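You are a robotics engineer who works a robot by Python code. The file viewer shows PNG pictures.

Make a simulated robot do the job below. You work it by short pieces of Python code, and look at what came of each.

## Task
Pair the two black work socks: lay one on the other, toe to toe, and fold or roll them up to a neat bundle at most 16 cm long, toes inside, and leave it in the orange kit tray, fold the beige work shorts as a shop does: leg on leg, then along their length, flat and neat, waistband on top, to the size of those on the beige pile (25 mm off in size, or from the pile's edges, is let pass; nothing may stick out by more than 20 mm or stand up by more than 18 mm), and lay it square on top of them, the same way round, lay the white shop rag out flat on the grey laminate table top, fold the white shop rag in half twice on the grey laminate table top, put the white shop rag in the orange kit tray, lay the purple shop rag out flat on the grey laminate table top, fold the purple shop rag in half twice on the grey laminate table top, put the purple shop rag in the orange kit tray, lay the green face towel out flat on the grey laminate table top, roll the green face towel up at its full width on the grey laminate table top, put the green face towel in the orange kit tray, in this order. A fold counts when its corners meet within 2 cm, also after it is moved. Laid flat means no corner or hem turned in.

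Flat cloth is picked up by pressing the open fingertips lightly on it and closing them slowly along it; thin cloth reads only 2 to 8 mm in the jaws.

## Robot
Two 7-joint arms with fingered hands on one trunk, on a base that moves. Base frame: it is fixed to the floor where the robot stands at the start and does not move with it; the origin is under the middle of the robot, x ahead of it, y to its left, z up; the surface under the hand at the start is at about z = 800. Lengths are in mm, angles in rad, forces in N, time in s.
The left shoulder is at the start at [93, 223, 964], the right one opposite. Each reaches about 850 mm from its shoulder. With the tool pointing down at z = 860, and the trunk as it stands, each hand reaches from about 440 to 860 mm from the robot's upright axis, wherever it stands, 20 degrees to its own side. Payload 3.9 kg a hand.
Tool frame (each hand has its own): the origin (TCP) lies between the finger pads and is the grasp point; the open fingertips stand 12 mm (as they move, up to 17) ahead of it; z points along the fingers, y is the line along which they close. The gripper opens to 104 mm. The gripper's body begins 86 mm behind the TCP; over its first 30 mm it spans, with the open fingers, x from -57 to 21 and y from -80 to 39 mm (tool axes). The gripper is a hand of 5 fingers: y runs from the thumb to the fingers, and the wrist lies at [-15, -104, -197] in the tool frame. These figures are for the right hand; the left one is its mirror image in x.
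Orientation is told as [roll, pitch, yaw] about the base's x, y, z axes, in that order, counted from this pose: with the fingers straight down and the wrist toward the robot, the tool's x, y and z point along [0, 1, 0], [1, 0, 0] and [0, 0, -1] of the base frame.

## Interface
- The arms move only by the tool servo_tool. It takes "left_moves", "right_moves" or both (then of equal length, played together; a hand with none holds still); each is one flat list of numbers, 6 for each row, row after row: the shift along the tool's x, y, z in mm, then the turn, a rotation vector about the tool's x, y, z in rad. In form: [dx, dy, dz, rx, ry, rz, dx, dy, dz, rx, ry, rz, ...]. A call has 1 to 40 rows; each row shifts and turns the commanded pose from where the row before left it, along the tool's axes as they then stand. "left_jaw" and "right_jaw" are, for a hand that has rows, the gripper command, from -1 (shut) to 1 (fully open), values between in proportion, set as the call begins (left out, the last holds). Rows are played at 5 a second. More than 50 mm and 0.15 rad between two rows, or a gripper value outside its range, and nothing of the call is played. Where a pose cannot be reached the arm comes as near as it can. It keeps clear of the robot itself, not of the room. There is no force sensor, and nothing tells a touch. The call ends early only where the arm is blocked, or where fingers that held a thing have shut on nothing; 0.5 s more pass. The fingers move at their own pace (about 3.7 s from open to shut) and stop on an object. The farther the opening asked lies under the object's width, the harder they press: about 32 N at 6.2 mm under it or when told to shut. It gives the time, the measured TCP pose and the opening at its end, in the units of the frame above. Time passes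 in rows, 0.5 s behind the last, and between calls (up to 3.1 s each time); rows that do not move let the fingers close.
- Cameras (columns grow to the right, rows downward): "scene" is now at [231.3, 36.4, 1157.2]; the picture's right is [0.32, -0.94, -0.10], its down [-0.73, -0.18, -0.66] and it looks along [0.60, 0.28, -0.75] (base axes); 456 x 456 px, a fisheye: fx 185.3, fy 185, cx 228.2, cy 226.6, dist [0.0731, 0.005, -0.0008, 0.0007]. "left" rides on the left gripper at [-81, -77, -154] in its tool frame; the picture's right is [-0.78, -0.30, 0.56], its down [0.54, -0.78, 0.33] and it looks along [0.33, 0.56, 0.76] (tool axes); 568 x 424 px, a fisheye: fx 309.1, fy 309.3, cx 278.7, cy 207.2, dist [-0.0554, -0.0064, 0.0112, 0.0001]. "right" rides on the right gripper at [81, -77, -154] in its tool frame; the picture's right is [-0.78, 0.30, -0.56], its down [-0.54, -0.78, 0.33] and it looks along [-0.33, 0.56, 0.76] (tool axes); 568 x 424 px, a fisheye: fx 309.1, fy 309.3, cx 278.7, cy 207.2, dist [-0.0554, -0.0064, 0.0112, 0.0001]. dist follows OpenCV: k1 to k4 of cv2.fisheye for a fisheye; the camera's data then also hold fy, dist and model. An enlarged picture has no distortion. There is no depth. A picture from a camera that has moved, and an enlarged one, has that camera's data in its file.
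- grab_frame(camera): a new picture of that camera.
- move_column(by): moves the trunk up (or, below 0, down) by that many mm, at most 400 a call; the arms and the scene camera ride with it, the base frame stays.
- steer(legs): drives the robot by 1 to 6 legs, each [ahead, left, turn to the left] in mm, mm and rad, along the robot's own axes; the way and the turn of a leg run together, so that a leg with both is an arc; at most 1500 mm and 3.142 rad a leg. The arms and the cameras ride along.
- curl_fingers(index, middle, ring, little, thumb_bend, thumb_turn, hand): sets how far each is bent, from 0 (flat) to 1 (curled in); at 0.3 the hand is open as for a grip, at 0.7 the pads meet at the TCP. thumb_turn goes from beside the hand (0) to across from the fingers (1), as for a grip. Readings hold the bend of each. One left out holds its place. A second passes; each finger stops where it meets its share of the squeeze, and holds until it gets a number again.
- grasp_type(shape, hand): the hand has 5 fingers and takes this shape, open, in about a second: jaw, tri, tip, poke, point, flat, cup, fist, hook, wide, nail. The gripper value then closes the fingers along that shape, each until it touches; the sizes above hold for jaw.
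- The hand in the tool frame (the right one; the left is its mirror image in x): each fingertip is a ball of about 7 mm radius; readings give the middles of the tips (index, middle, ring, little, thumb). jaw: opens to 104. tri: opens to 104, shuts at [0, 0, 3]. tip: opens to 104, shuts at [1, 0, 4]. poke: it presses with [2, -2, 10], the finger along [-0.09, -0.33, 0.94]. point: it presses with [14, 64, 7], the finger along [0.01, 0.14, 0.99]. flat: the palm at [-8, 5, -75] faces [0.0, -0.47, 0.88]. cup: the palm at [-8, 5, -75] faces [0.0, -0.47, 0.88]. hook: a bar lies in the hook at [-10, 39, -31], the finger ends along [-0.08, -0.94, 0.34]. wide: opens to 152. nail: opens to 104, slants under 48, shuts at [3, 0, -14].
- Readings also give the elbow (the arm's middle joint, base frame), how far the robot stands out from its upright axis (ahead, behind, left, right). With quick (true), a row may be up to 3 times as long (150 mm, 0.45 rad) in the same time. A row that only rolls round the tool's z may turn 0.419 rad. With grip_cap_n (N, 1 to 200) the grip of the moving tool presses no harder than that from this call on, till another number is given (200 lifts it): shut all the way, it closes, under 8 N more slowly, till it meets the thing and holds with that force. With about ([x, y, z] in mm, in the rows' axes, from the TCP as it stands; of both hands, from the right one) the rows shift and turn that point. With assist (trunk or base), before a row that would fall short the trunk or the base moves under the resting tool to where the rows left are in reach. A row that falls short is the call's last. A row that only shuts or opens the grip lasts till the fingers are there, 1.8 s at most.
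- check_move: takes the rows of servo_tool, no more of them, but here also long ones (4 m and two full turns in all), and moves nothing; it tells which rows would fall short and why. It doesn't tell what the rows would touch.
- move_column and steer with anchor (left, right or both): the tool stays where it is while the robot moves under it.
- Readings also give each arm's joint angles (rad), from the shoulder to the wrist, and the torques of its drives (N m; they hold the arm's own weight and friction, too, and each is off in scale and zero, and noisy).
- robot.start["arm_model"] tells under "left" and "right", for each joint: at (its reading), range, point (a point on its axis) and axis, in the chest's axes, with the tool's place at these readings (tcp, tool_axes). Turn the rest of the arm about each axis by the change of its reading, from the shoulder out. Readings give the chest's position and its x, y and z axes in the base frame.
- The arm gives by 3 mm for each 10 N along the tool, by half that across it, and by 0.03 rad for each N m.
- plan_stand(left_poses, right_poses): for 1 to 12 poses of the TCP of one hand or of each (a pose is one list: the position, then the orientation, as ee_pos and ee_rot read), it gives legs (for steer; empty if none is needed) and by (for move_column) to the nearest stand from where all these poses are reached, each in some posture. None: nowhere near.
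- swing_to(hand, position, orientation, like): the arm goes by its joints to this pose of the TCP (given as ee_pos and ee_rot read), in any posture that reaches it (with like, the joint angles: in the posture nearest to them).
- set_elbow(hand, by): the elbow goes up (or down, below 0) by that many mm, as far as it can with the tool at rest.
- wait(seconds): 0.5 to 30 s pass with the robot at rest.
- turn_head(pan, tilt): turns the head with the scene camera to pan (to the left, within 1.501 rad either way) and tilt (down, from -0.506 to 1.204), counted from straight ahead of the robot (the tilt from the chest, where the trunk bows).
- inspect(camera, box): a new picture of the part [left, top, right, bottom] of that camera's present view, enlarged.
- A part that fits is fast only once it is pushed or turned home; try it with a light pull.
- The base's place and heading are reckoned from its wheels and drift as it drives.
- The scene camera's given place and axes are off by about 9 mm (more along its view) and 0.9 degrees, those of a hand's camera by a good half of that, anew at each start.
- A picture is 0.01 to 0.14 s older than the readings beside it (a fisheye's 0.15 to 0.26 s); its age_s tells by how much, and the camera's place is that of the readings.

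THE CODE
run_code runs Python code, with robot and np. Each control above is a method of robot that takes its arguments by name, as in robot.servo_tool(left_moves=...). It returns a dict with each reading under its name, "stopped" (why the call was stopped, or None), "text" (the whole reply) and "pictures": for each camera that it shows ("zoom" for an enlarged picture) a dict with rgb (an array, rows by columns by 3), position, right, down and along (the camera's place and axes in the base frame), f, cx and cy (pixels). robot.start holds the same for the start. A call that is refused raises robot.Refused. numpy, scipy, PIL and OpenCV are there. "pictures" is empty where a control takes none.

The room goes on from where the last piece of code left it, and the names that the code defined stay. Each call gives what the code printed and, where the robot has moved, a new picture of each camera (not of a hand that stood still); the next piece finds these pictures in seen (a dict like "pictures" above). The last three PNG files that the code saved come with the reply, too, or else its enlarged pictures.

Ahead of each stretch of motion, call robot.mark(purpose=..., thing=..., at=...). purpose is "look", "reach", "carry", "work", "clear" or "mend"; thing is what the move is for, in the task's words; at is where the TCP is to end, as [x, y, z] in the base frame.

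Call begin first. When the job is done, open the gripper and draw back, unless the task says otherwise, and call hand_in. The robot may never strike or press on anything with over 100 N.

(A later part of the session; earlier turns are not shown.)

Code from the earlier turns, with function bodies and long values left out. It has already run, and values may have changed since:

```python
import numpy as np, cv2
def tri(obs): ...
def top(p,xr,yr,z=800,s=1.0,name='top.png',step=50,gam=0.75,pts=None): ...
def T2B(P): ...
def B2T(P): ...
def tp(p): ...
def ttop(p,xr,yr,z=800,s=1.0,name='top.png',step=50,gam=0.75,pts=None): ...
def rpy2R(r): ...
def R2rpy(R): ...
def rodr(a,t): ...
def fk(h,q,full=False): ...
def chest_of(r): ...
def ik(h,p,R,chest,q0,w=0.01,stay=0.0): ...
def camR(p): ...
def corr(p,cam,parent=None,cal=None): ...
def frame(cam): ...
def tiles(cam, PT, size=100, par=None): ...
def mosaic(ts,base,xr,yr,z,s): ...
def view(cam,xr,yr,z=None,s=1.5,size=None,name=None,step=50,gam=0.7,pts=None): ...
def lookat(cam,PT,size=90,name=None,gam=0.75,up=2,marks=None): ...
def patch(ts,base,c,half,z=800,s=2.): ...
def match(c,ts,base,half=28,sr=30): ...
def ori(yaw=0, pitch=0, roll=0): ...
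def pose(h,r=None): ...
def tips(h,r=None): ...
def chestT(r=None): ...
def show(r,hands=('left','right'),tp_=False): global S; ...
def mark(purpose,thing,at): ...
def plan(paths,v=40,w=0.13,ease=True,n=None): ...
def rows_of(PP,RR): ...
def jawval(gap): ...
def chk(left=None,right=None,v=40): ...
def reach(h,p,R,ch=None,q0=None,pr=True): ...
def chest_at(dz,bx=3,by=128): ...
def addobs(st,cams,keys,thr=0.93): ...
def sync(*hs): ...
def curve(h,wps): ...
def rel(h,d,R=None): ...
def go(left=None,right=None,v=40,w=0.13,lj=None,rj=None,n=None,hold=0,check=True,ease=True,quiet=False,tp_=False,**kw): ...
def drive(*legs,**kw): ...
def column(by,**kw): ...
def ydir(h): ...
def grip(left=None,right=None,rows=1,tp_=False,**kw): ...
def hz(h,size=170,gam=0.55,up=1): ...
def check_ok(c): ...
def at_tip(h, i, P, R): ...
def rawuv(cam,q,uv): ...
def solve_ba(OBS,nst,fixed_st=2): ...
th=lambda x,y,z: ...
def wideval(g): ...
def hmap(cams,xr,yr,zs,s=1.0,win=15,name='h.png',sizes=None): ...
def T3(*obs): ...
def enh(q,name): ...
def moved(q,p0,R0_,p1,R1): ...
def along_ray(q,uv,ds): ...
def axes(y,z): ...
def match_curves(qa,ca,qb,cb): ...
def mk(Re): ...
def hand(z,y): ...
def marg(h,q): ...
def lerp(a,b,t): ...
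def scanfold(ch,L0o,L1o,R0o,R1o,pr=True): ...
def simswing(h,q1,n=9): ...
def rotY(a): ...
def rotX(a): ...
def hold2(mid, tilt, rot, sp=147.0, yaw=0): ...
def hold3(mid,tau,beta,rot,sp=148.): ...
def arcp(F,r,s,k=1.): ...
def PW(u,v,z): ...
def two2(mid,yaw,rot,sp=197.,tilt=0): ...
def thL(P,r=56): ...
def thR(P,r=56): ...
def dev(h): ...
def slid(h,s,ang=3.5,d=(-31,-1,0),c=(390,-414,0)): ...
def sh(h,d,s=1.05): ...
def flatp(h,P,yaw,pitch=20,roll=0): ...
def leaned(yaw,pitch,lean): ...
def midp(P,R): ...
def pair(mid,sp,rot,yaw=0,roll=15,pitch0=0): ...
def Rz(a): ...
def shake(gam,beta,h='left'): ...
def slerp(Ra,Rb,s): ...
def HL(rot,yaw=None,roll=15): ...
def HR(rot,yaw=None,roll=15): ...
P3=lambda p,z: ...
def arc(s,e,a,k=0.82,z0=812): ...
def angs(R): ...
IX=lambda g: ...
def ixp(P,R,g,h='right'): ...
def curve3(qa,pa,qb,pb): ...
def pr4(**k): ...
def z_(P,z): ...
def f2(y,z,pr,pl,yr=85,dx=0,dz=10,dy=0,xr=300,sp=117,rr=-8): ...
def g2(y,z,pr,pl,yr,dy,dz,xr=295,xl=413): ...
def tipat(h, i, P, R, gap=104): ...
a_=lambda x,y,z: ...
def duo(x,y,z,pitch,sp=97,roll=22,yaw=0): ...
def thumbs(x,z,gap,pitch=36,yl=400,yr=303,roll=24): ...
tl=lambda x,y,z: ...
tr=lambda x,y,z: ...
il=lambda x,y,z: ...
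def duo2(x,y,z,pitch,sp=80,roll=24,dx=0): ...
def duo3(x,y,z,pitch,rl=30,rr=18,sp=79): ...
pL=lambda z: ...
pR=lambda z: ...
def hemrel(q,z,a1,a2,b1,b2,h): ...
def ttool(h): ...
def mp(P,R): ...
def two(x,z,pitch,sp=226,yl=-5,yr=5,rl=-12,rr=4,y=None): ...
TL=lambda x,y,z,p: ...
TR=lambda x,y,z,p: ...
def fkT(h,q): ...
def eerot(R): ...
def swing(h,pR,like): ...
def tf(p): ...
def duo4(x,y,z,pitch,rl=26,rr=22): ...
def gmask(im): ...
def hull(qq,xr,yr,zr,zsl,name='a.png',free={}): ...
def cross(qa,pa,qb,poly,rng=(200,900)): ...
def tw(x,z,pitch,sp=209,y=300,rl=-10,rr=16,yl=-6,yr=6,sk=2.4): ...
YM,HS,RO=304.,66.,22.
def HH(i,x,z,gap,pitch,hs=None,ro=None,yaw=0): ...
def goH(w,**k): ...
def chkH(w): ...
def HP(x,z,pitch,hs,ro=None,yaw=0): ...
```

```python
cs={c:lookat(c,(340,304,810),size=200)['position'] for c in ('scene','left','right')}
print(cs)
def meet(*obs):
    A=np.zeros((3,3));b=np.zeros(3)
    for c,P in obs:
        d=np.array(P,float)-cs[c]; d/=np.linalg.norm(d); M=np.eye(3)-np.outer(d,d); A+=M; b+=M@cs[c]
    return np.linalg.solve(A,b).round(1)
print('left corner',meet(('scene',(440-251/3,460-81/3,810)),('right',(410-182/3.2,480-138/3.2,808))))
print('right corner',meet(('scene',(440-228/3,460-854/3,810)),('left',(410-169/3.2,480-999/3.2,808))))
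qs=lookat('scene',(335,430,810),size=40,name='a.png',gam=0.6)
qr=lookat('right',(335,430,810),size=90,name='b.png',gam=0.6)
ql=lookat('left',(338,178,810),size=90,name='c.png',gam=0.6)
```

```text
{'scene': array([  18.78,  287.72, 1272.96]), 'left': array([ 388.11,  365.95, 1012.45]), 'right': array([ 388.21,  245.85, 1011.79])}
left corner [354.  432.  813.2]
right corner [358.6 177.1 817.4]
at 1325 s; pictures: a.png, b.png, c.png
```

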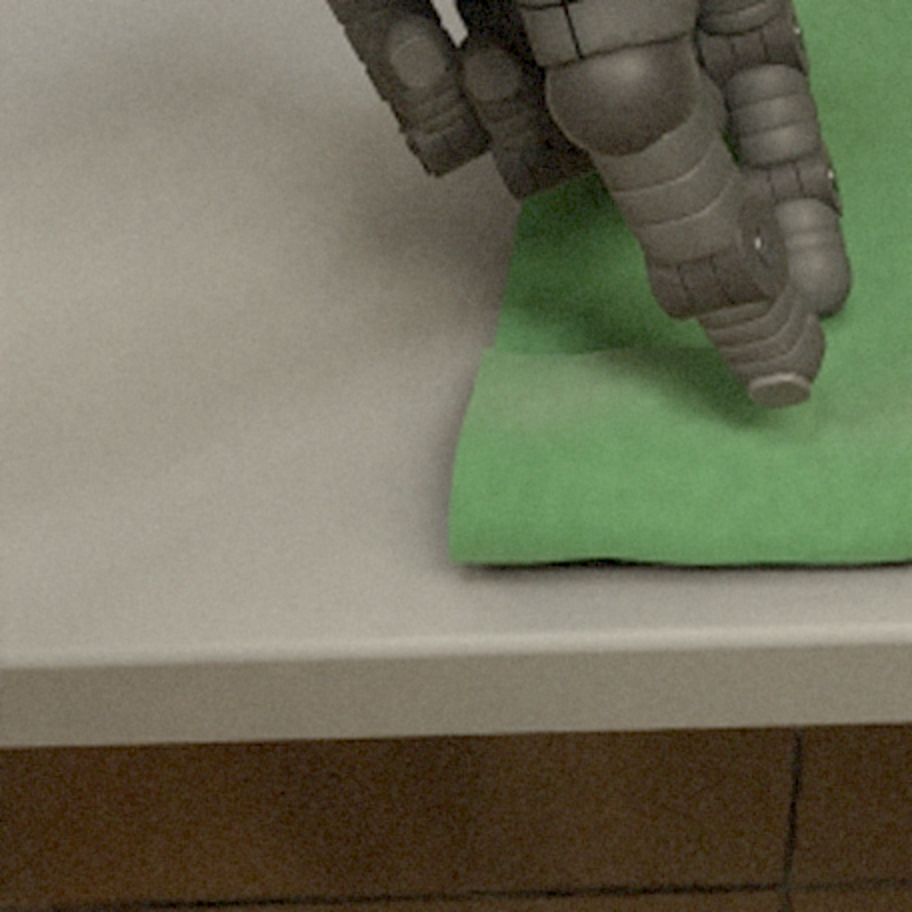

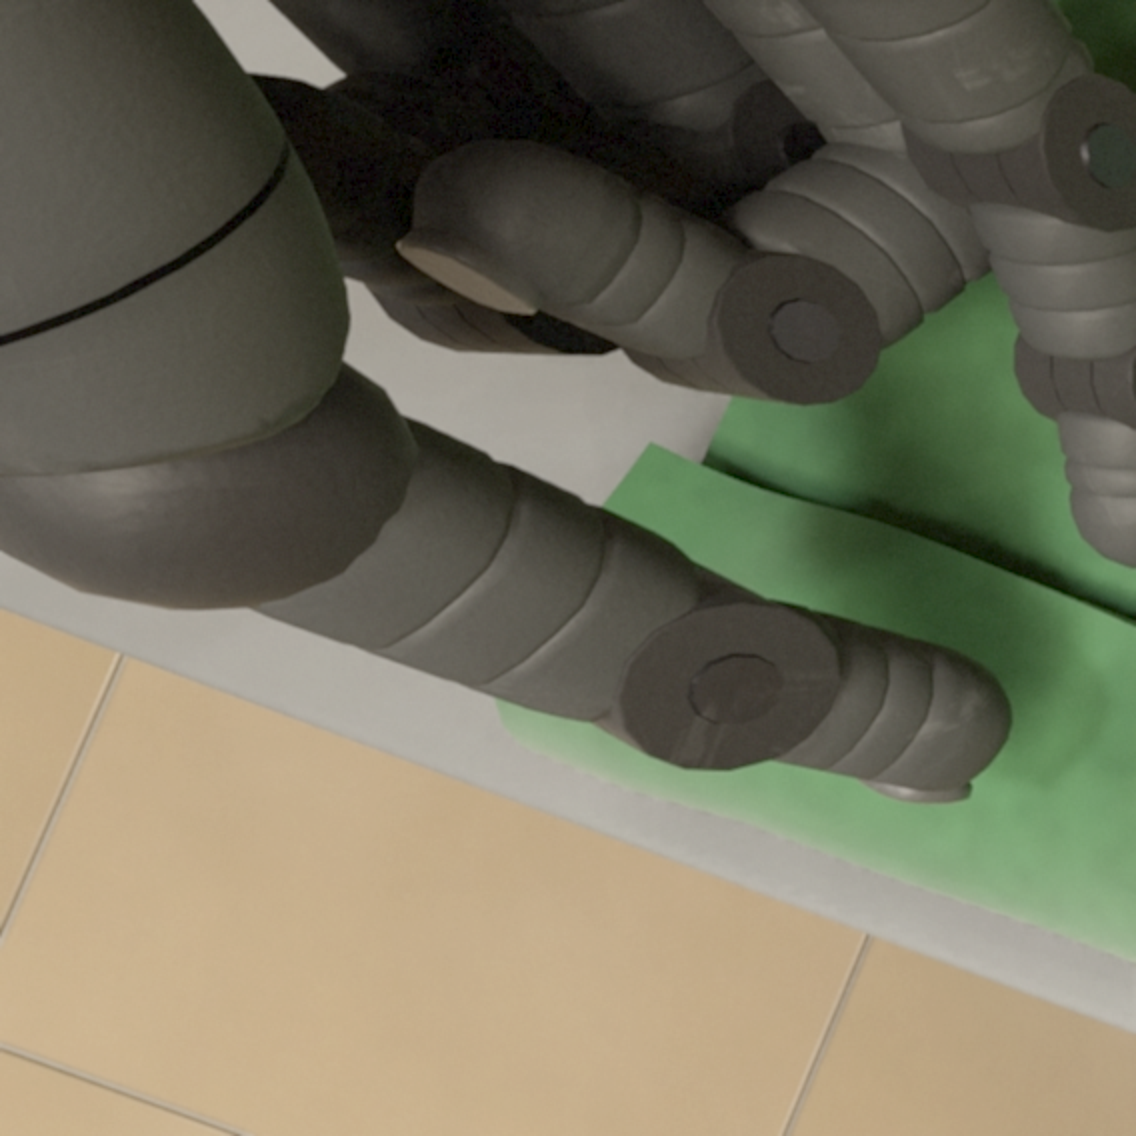

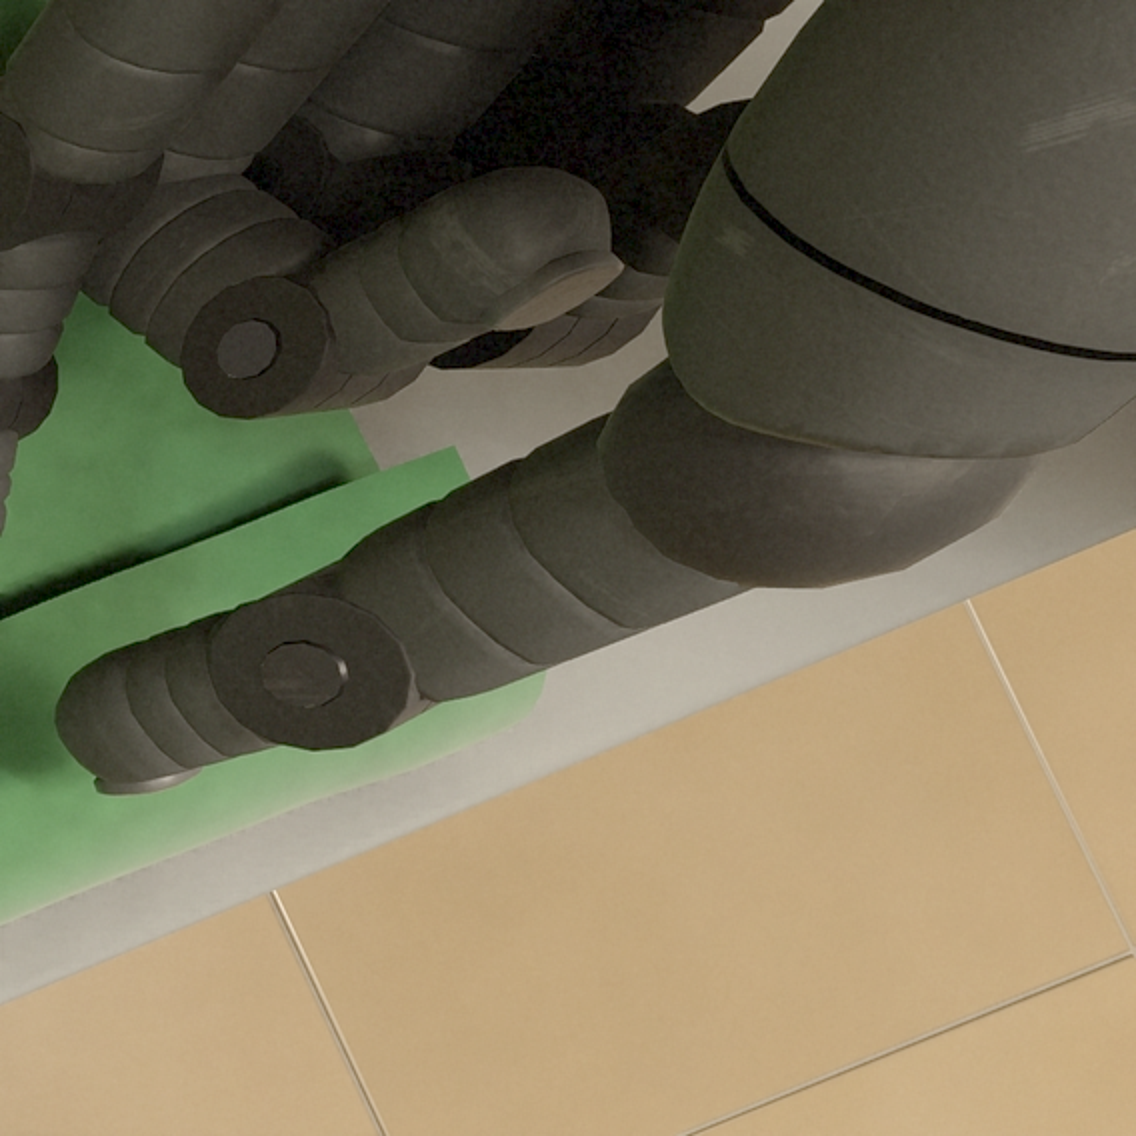

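```python
HS=70.
mark('work','green face towel',(330,YM,818))
w=[HH(4,332,833,27,-20),HH(4,314,827,40,-9),HH(4,309.5,816,41,0),HH(4,311,810,41,4)]
goH(w,n=8,lj=jawval(41),rj=jawval(41),hold=1,quiet=True)
print(tips('left')[[0,4]],tips('right')[[0,4]])
goH([HH(4,316,812,17,3)],n=4,lj=jawval(17),rj=jawval(17),hold=3,ease=False)
print(tips('left')[[0,4]],tips('right')[[0,4]])
def trio(x0=295,x1=400,z=812):
    view('scene',(x0-10,x1+30),(150,460),z=z,s=3,name='a.png')
    view('right',(x0,x1),(130,480),z=z,s=3.2,name='b.png',gam=0.8)
    view('left',(x0,x1),(130,480),z=z,s=3.2,name='c.png',gam=0.8)
trio()
```

```text
[[362.94 374.32 812.85]
 [306.53 374.25 809.45]] [[365.91 234.86 812.9 ]
 [310.16 234.62 810.41]]
t 1328.8 stopped None baseT [-122.  279.] 0.015
  left [329.1 375.7 816.3] ypr [ -0.   3. -21.] gap 10.4 q [ 1.    0.85 -1.11  2.25  0.59 -1.24  1.4 ] el [102. 737. 939.]
  right [332.9 233.7 816. ] ypr [-0.1  3.2 21.2] gap 9.7 q [ 0.92  0.65 -1.03  2.22  0.48 -1.4   1.39] el [ 132. -127.  895.]
[[339.06 373.68 814.38]
 [319.53 373.63 814.33]] [[342.33 236.38 814.34]
 [322.65 235.94 813.37]]
at 1329 s; pictures: scene, right, left, a.png, b.png, c.png
```

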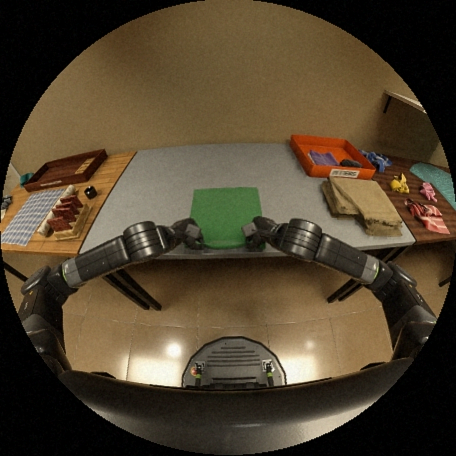

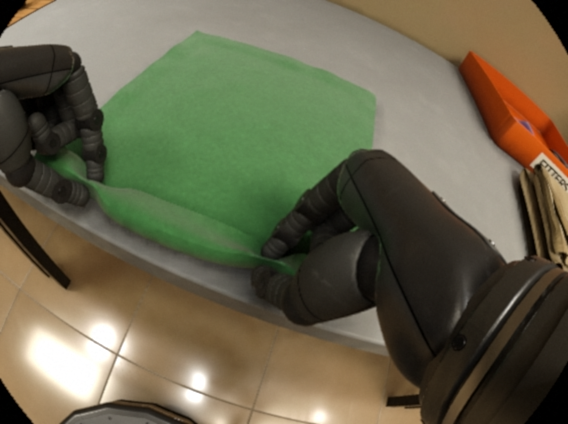

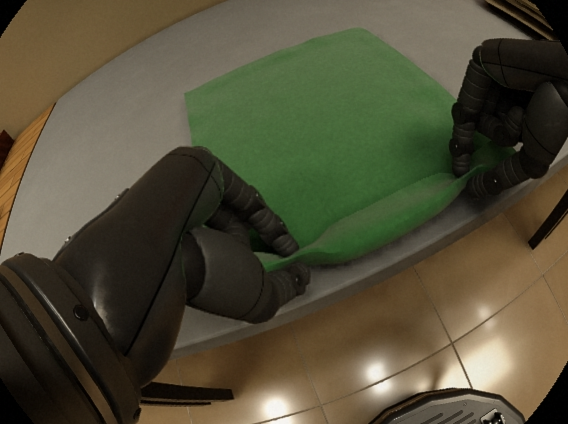

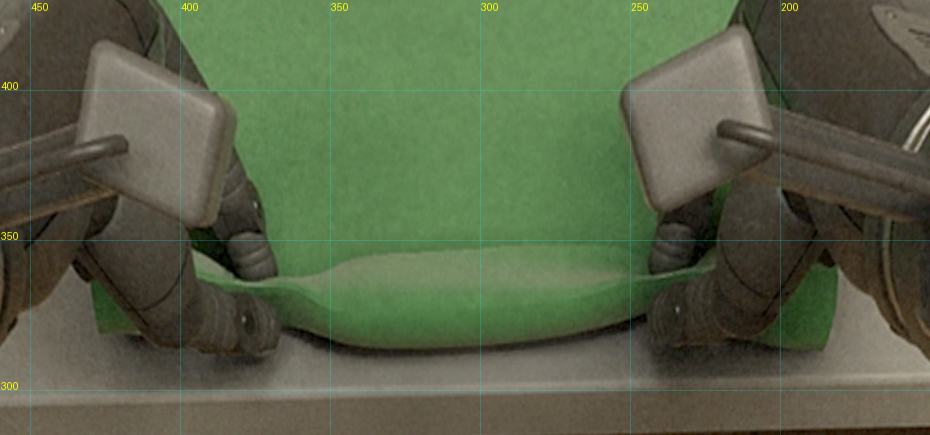

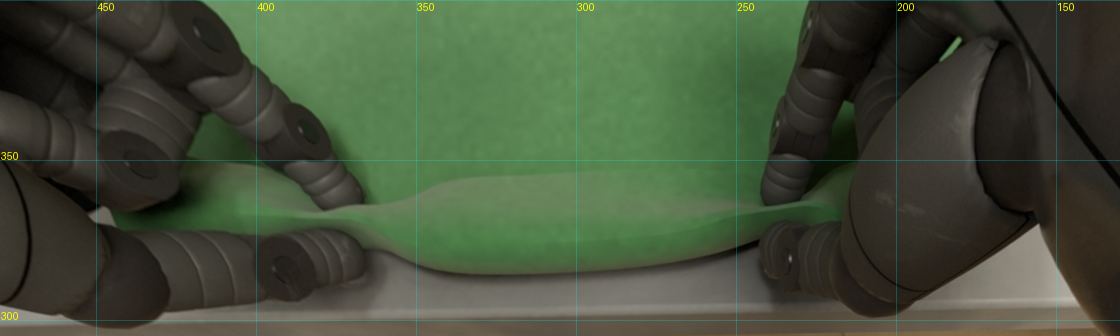

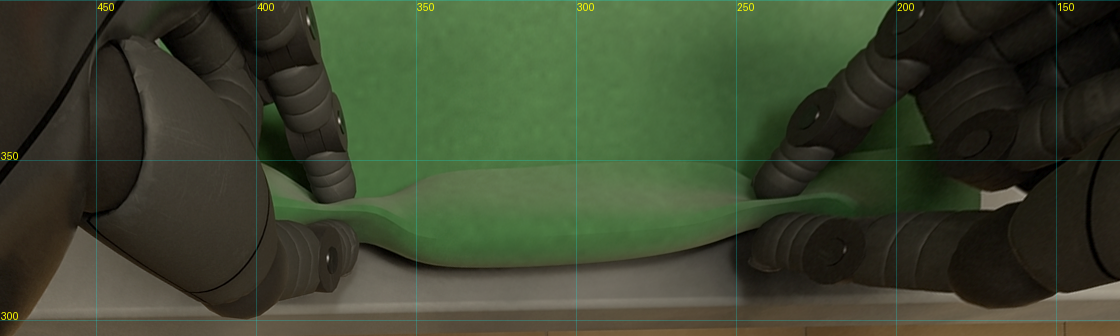

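```python
mark('work','green face towel',(348,YM,826))
goH([HP(331,815,2,HS)],n=2,lj=-1,rj=-1,hold=1,quiet=True,grip_cap_n=6)
goH([HP(335,820,-14,HS+1),HP(342,823,-29,HS+2),HP(349,822.5,-40,HS+2)],n=10,hold=3)
print(tips('left')[[0,4]],tips('right')[[0,4]])
trio(300,405,815)
```

```text
t 1332.7 stopped None baseT [-122.  279.] 0.015
  left [348.9 376.9 824.8] ypr [  0.1 -39.9 -20.9] gap 10.1 q [ 1.25  0.6  -1.07  1.63  1.4  -1.59  1.13] el [177. 675. 967.]
  right [352.9 231.3 824.6] ypr [ -0.1 -39.9  21.2] gap 4.5 q [ 1.14  0.44 -0.9   1.6   1.23 -1.72  1.18] el [194. -66. 929.]
[[354.12 375.   816.95]
 [340.31 374.96 829.9 ]] [[356.97 233.92 816.51]
 [344.38 232.09 827.49]]
at 1333 s; pictures: scene, right, left, a.png, b.png, c.png
```

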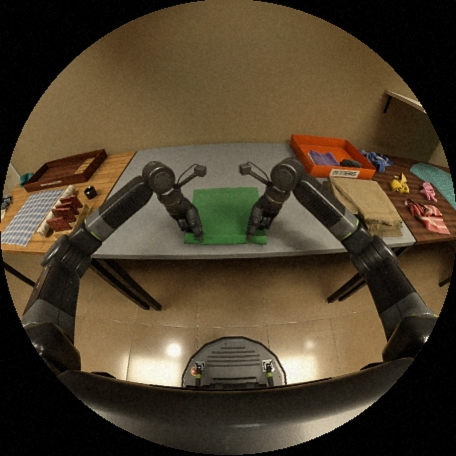

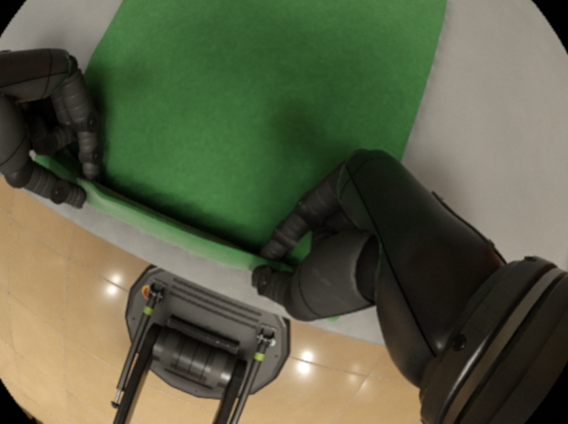

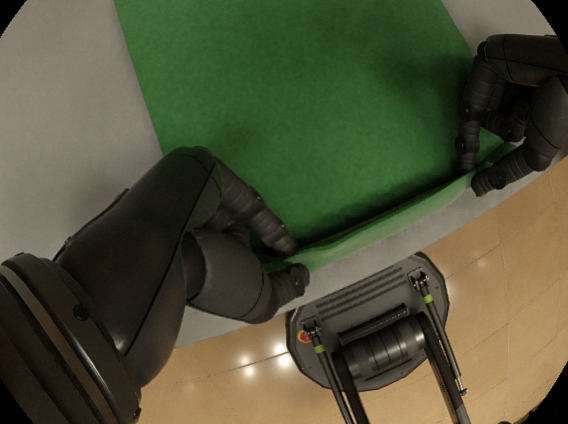

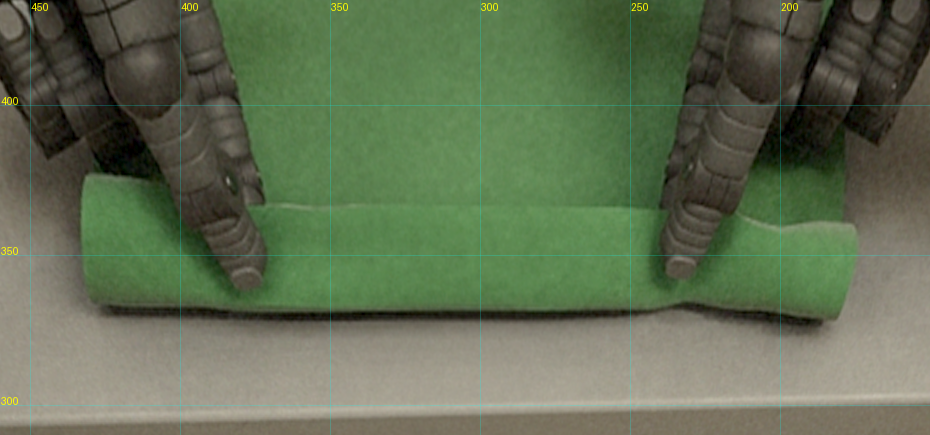

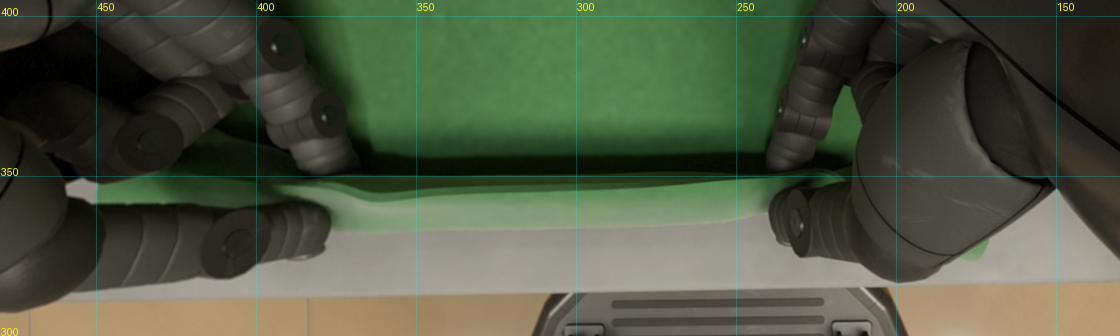

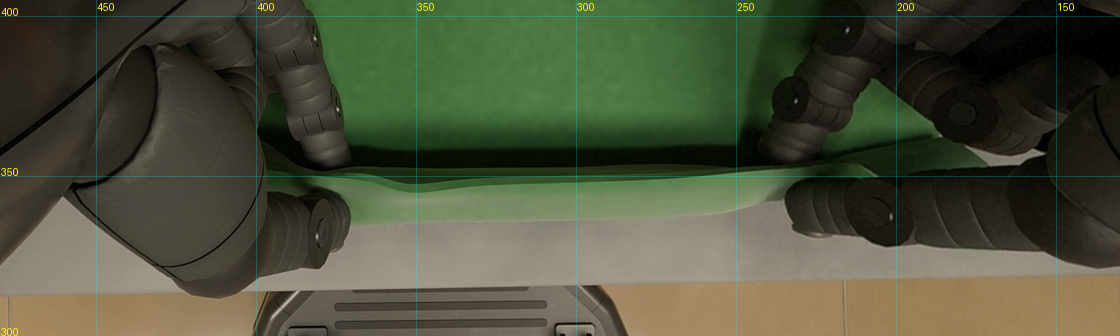

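```python
qr=lookat('right',(352,385,815),size=130,name='b.png',gam=0.5)
ql=lookat('left',(352,220,815),size=130,name='c.png',gam=0.5)
qs=lookat('scene',(352,304,815),size=100,name='a.png',gam=0.6)
```

```text
at 1333 s; pictures: b.png, c.png, a.png
```

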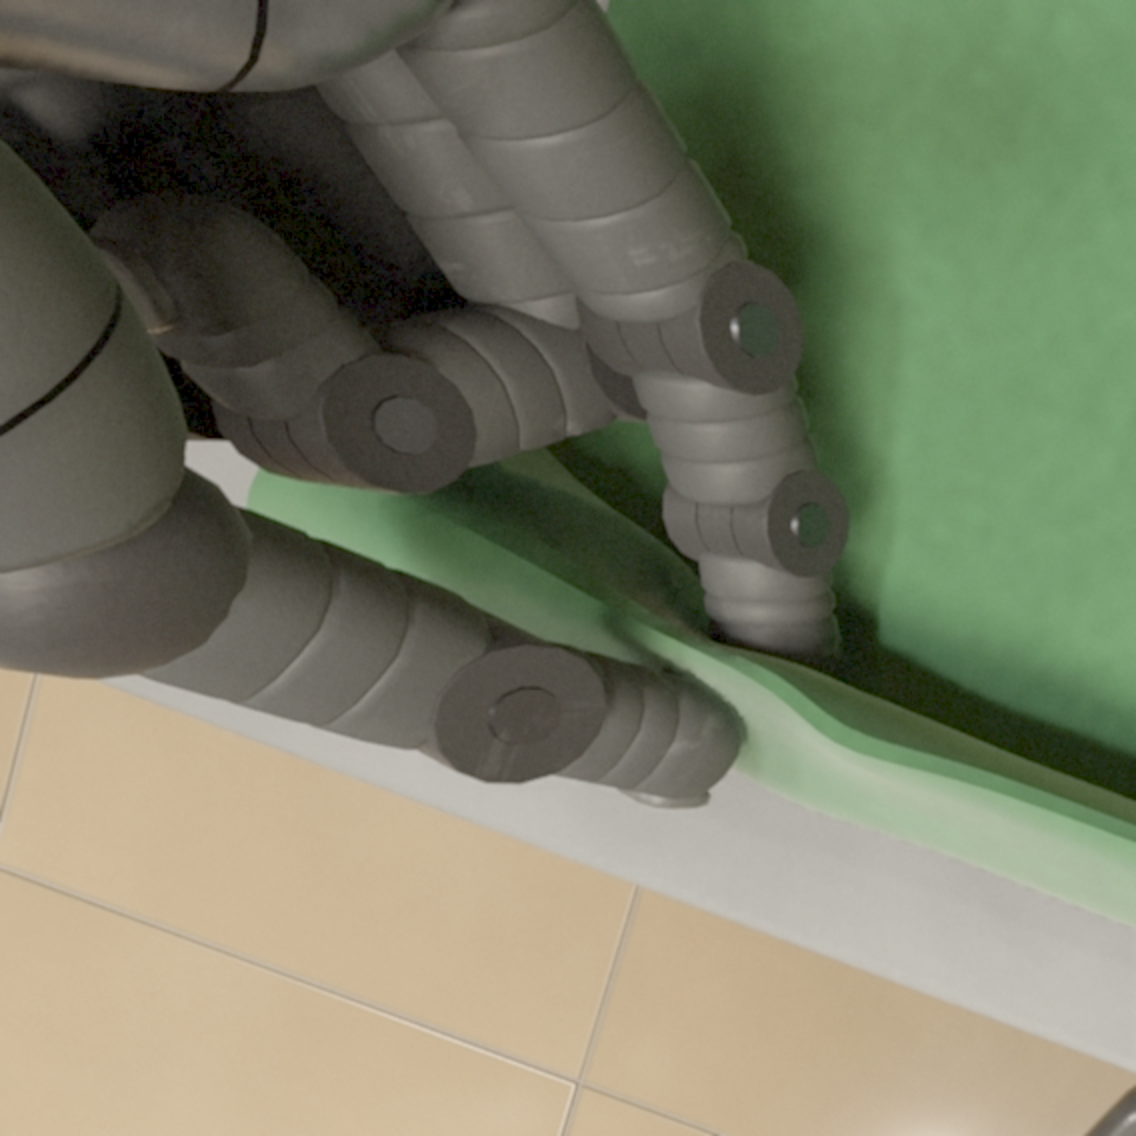

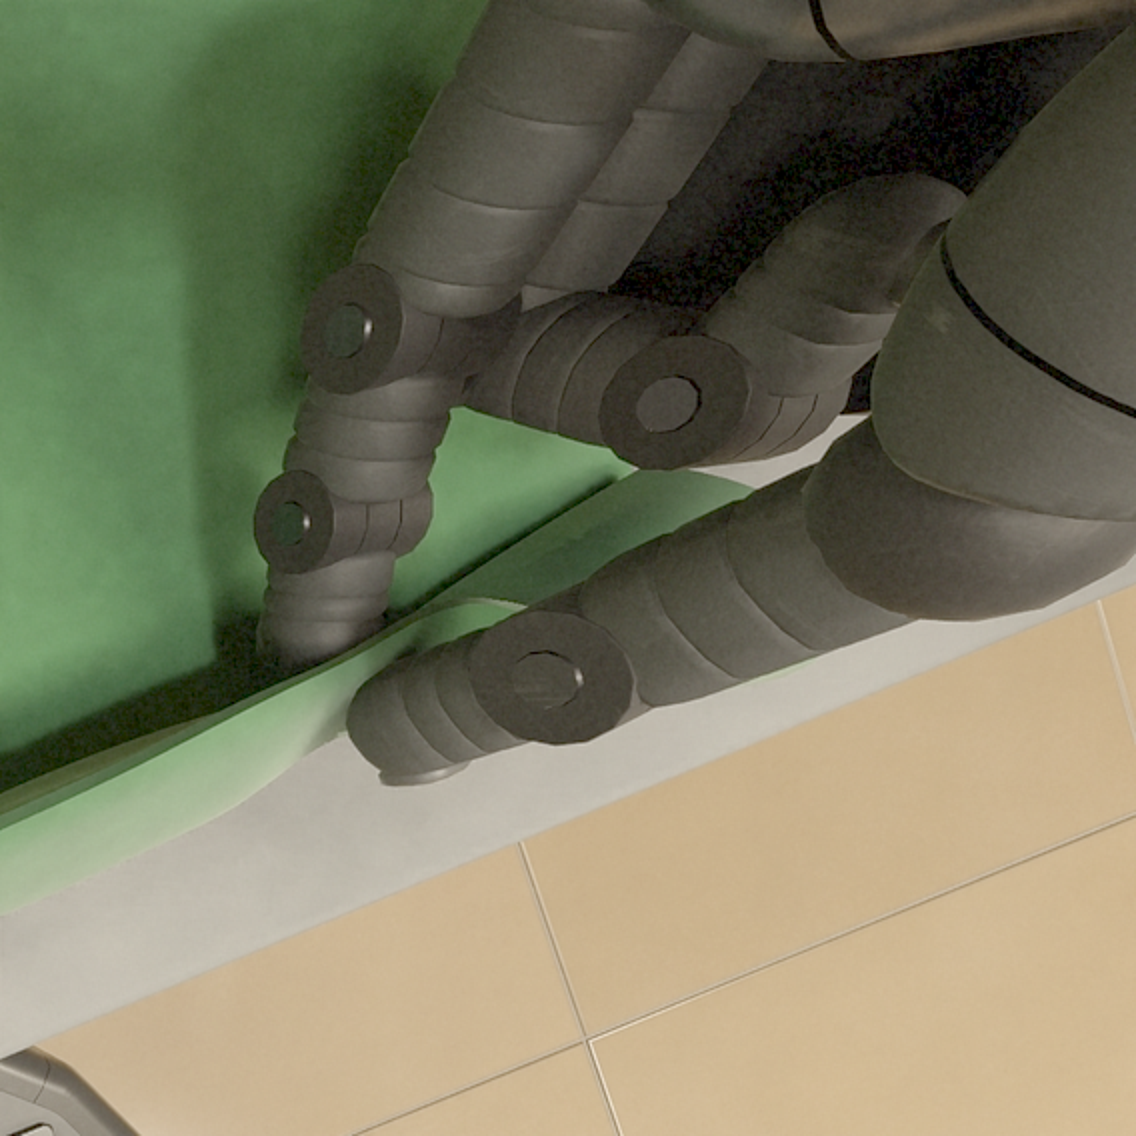

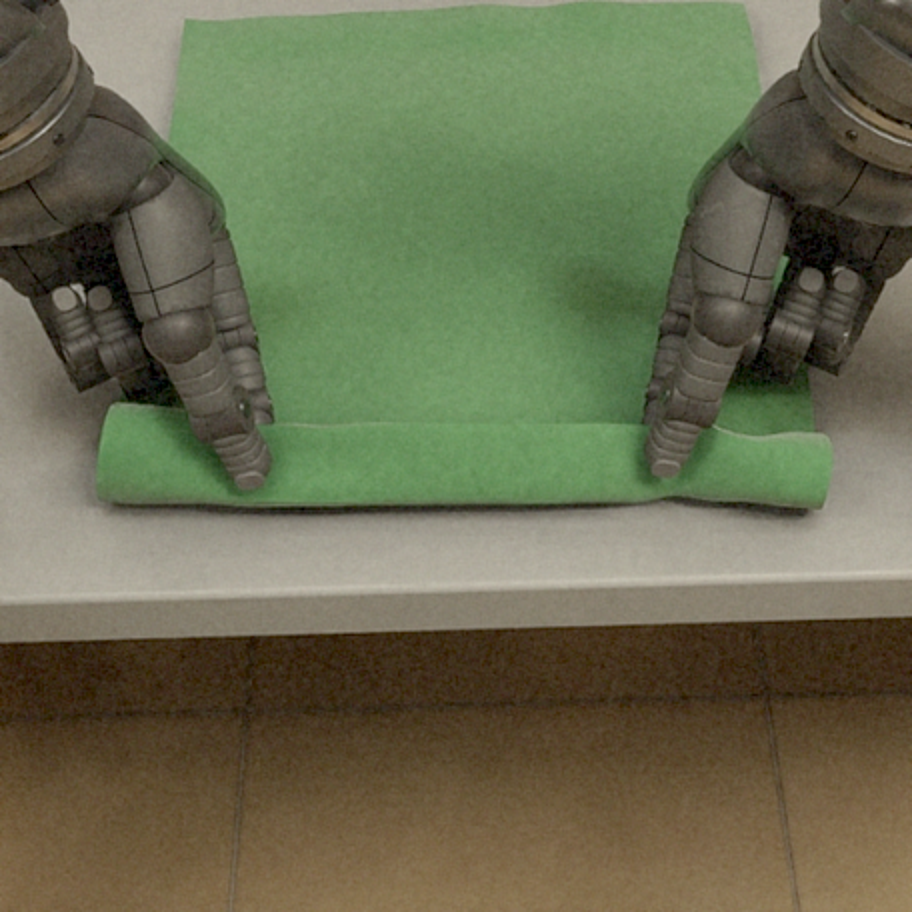

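```python
mark('work','green face towel',(364,YM,825))
goH([HP(364,822,-42,HS+2)],n=5,hold=3)
print(tips('left')[[0,4]],tips('right')[[0,4]])
qr=lookat('right',(365,395,815),size=130,name='b.png',gam=0.5)
ql=lookat('left',(368,210,815),size=130,name='c.png',gam=0.5)
view('scene',(300,440),(150,460),z=815,s=3,name='a.png')
```

```text
t 1334.6 stopped None baseT [-122.  279.] 0.015
  left [364.  377.1 824.4] ypr [  0.1 -42.  -21. ] gap 10.1 q [ 1.27  0.56 -1.07  1.52  1.42 -1.61  1.08] el [186. 663. 969.]
  right [367.8 231.8 824.5] ypr [ -0.1 -42.1  21.2] gap 4.5 q [ 1.17  0.4  -0.9   1.5   1.25 -1.73  1.14] el [202. -56. 934.]
[[368.93 375.25 816.37]
 [355.6  375.21 829.82]] [[371.5  234.37 816.26]
 [359.34 232.54 827.72]]
at 1335 s; pictures: scene, right, left, b.png, c.png, a.png
```

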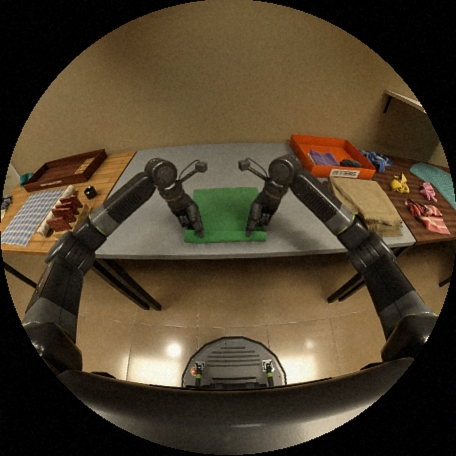

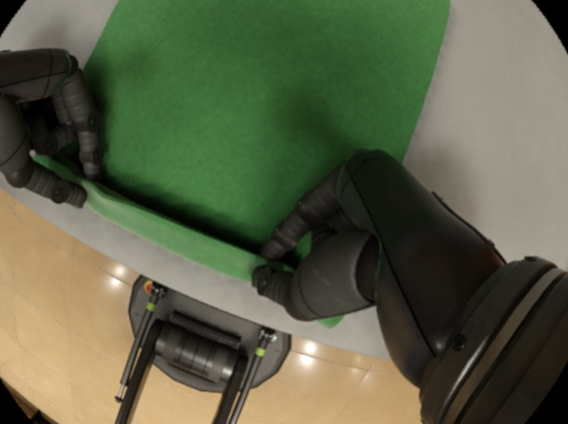

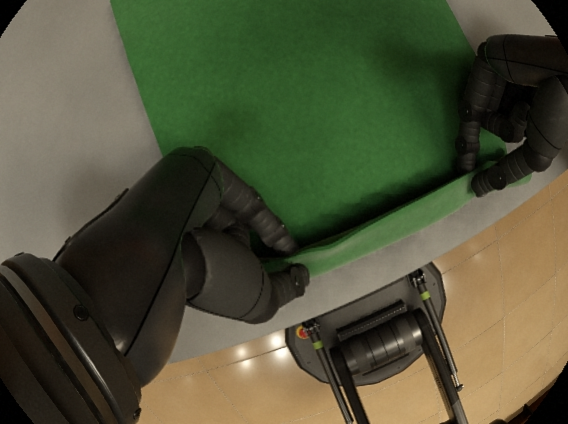

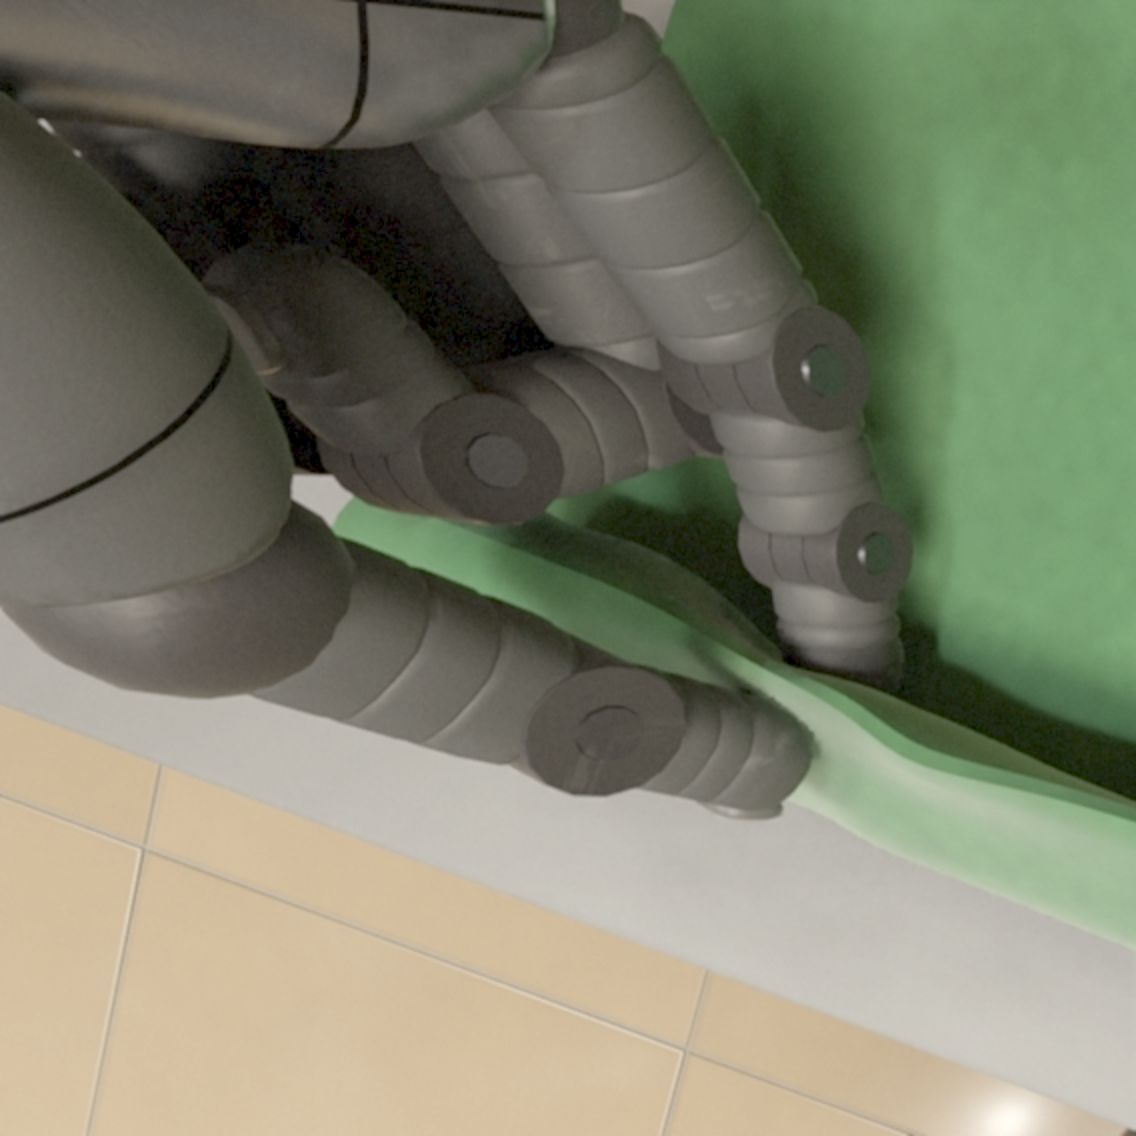

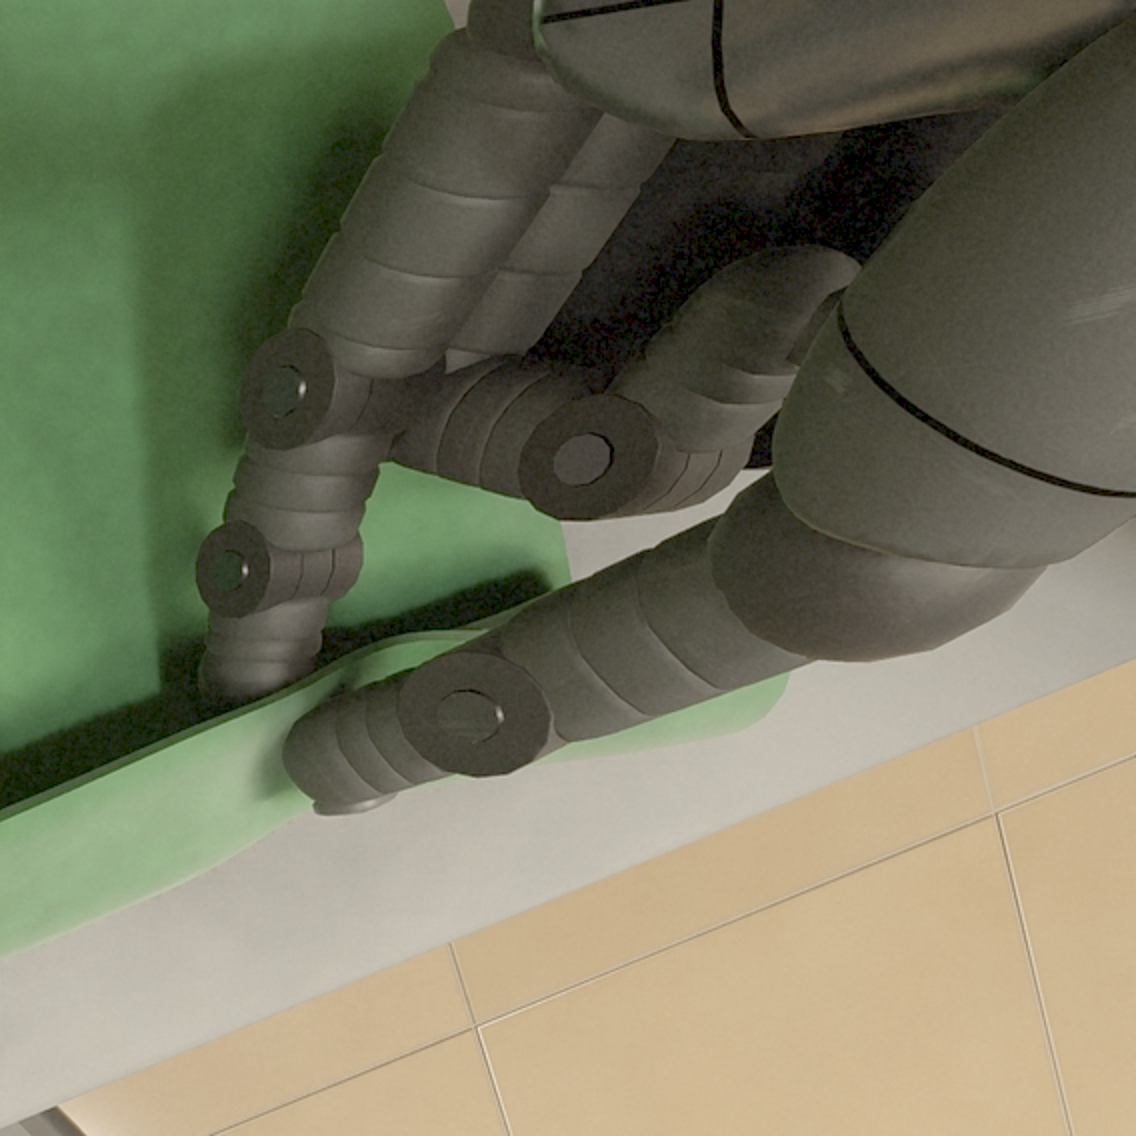

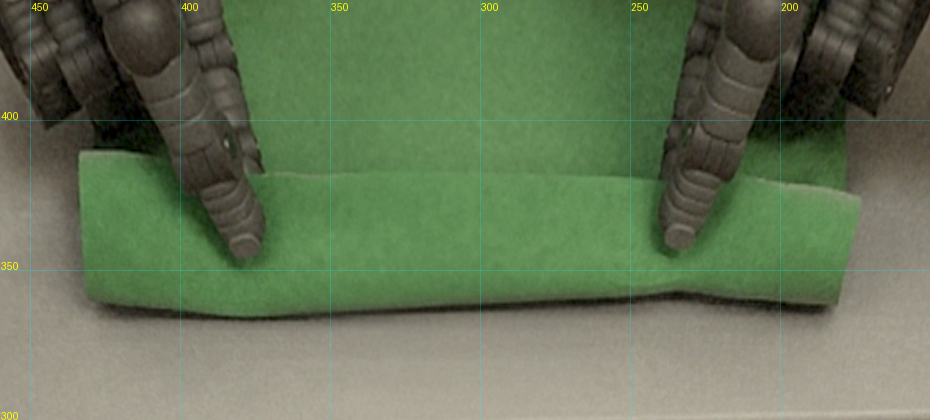

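```python
HS=70.5
mark('work','green face towel',(384,YM,824))
goH([HH(4,358,829,10,-33),HH(4,360,829,19,-21)],n=5,lj=jawval(19),rj=jawval(19),hold=1,quiet=True,grip_cap_n=200)
goH([HH(4,366,826,19,-14),HH(4,369,822,19,-6)],n=5,hold=3)
print(tips('left')[[0,4]],tips('right')[[0,4]])
trio(315,420,812)
```

```text
t 1337.8 stopped None baseT [-122.  279.] 0.015
  left [383.5 375.7 822.9] ypr [ -0.1  -6.  -21. ] gap 19.9 q [ 1.14  0.74 -1.1   1.97  0.88 -1.25  1.24] el [140. 713. 955.]
  right [387.5 233.2 822.6] ypr [ 0.1 -6.1 21.3] gap 22.1 q [ 1.04  0.57 -0.97  1.94  0.75 -1.4   1.24] el [ 164. -104.  915.]
[[399.84 373.71 817.51]
 [365.15 374.31 822.26]] [[404.04 236.1  817.1 ]
 [369.35 234.87 821.85]]
at 1338 s; pictures: scene, right, left, a.png, b.png, c.png
```

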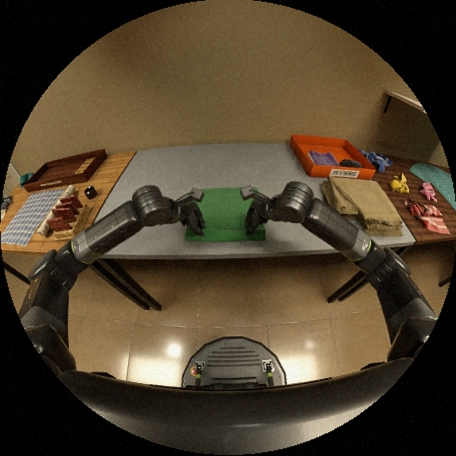

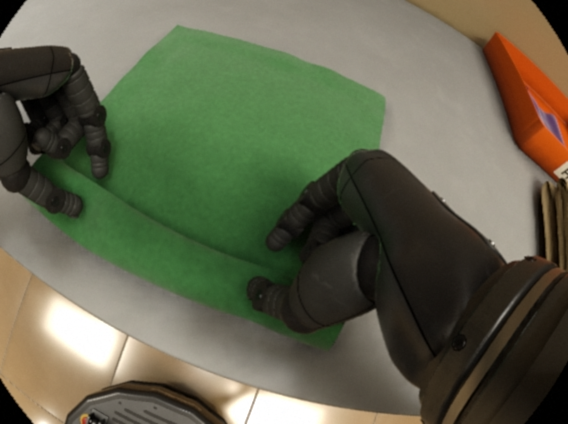

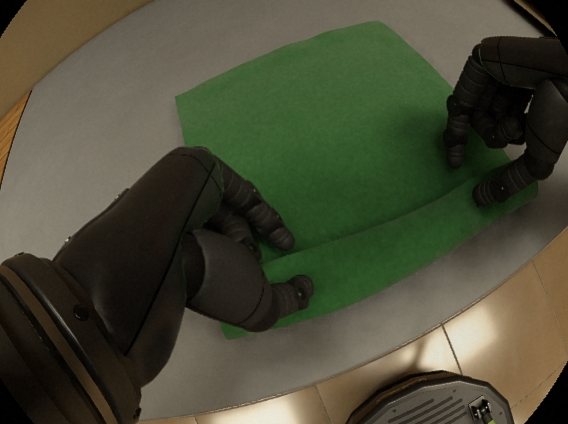

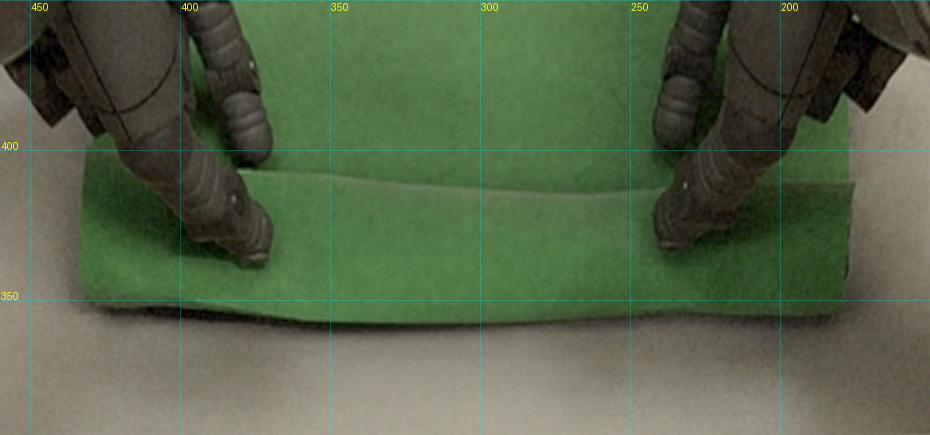

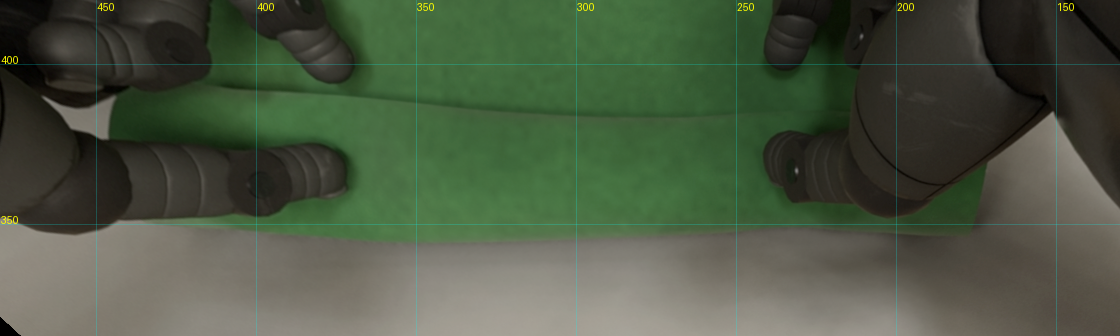

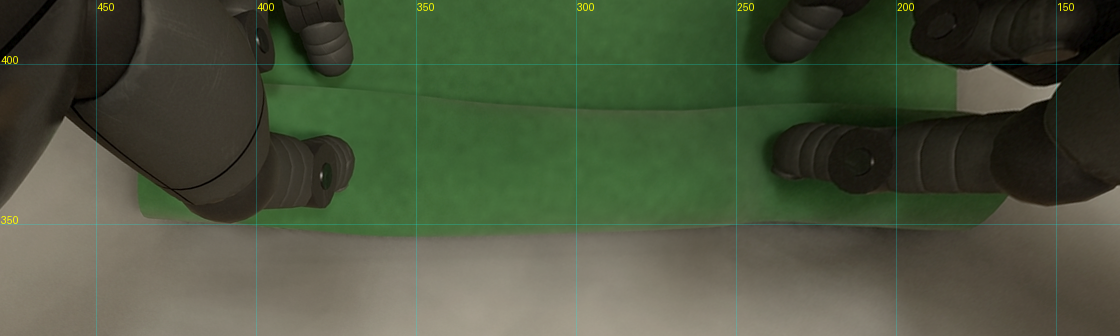

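```python
def sh2(p,dl=0,dr=0): return ((p[0][0]+[dl,0,0],p[0][1]),(p[1][0]+[dr,0,0],p[1][1]))
mark('work','green face towel',(360,YM,816))
w=[HH(4,362,834,30,-8),HH(4,342,832,45,-7),HH(4,335,820,49,-2),HH(4,337,811,49,3)]
w=[sh2(p,3,-3) for p in w]
goH(w,n=9,lj=jawval(49),rj=jawval(49),hold=1,quiet=True)
print(tips('left')[[0,4]],tips('right')[[0,4]])
goH([sh2(HH(4,342,814,24,-1),2,-2)],n=4,lj=jawval(24),rj=jawval(24),hold=3,ease=False)
print(tips('left')[[0,4]],tips('right')[[0,4]])
trio(315,420,815)
```

```text
[[402.17 373.88 812.88]
 [338.36 375.08 811.38]] [[397.67 233.74 813.4 ]
 [333.36 233.28 809.93]]
t 1342.1 stopped None baseT [-122.  279.] 0.015
  left [361.1 375.3 816.5] ypr [ -0.  -1. -21.] gap 12.4 q [ 1.08  0.8  -1.12  2.1   0.73 -1.22  1.33] el [123. 726. 948.]
  right [360.2 232.7 816.6] ypr [-0.  -0.9 21.2] gap 14.8 q [ 0.98  0.62 -1.    2.09  0.61 -1.38  1.32] el [ 146. -119.  905.]
[[372.8  373.7  813.49]
 [349.12 374.33 815.26]] [[370.09 234.81 814.14]
 [348.7  233.74 815.03]]
at 1343 s; pictures: scene, right, left, a.png, b.png, c.png
```

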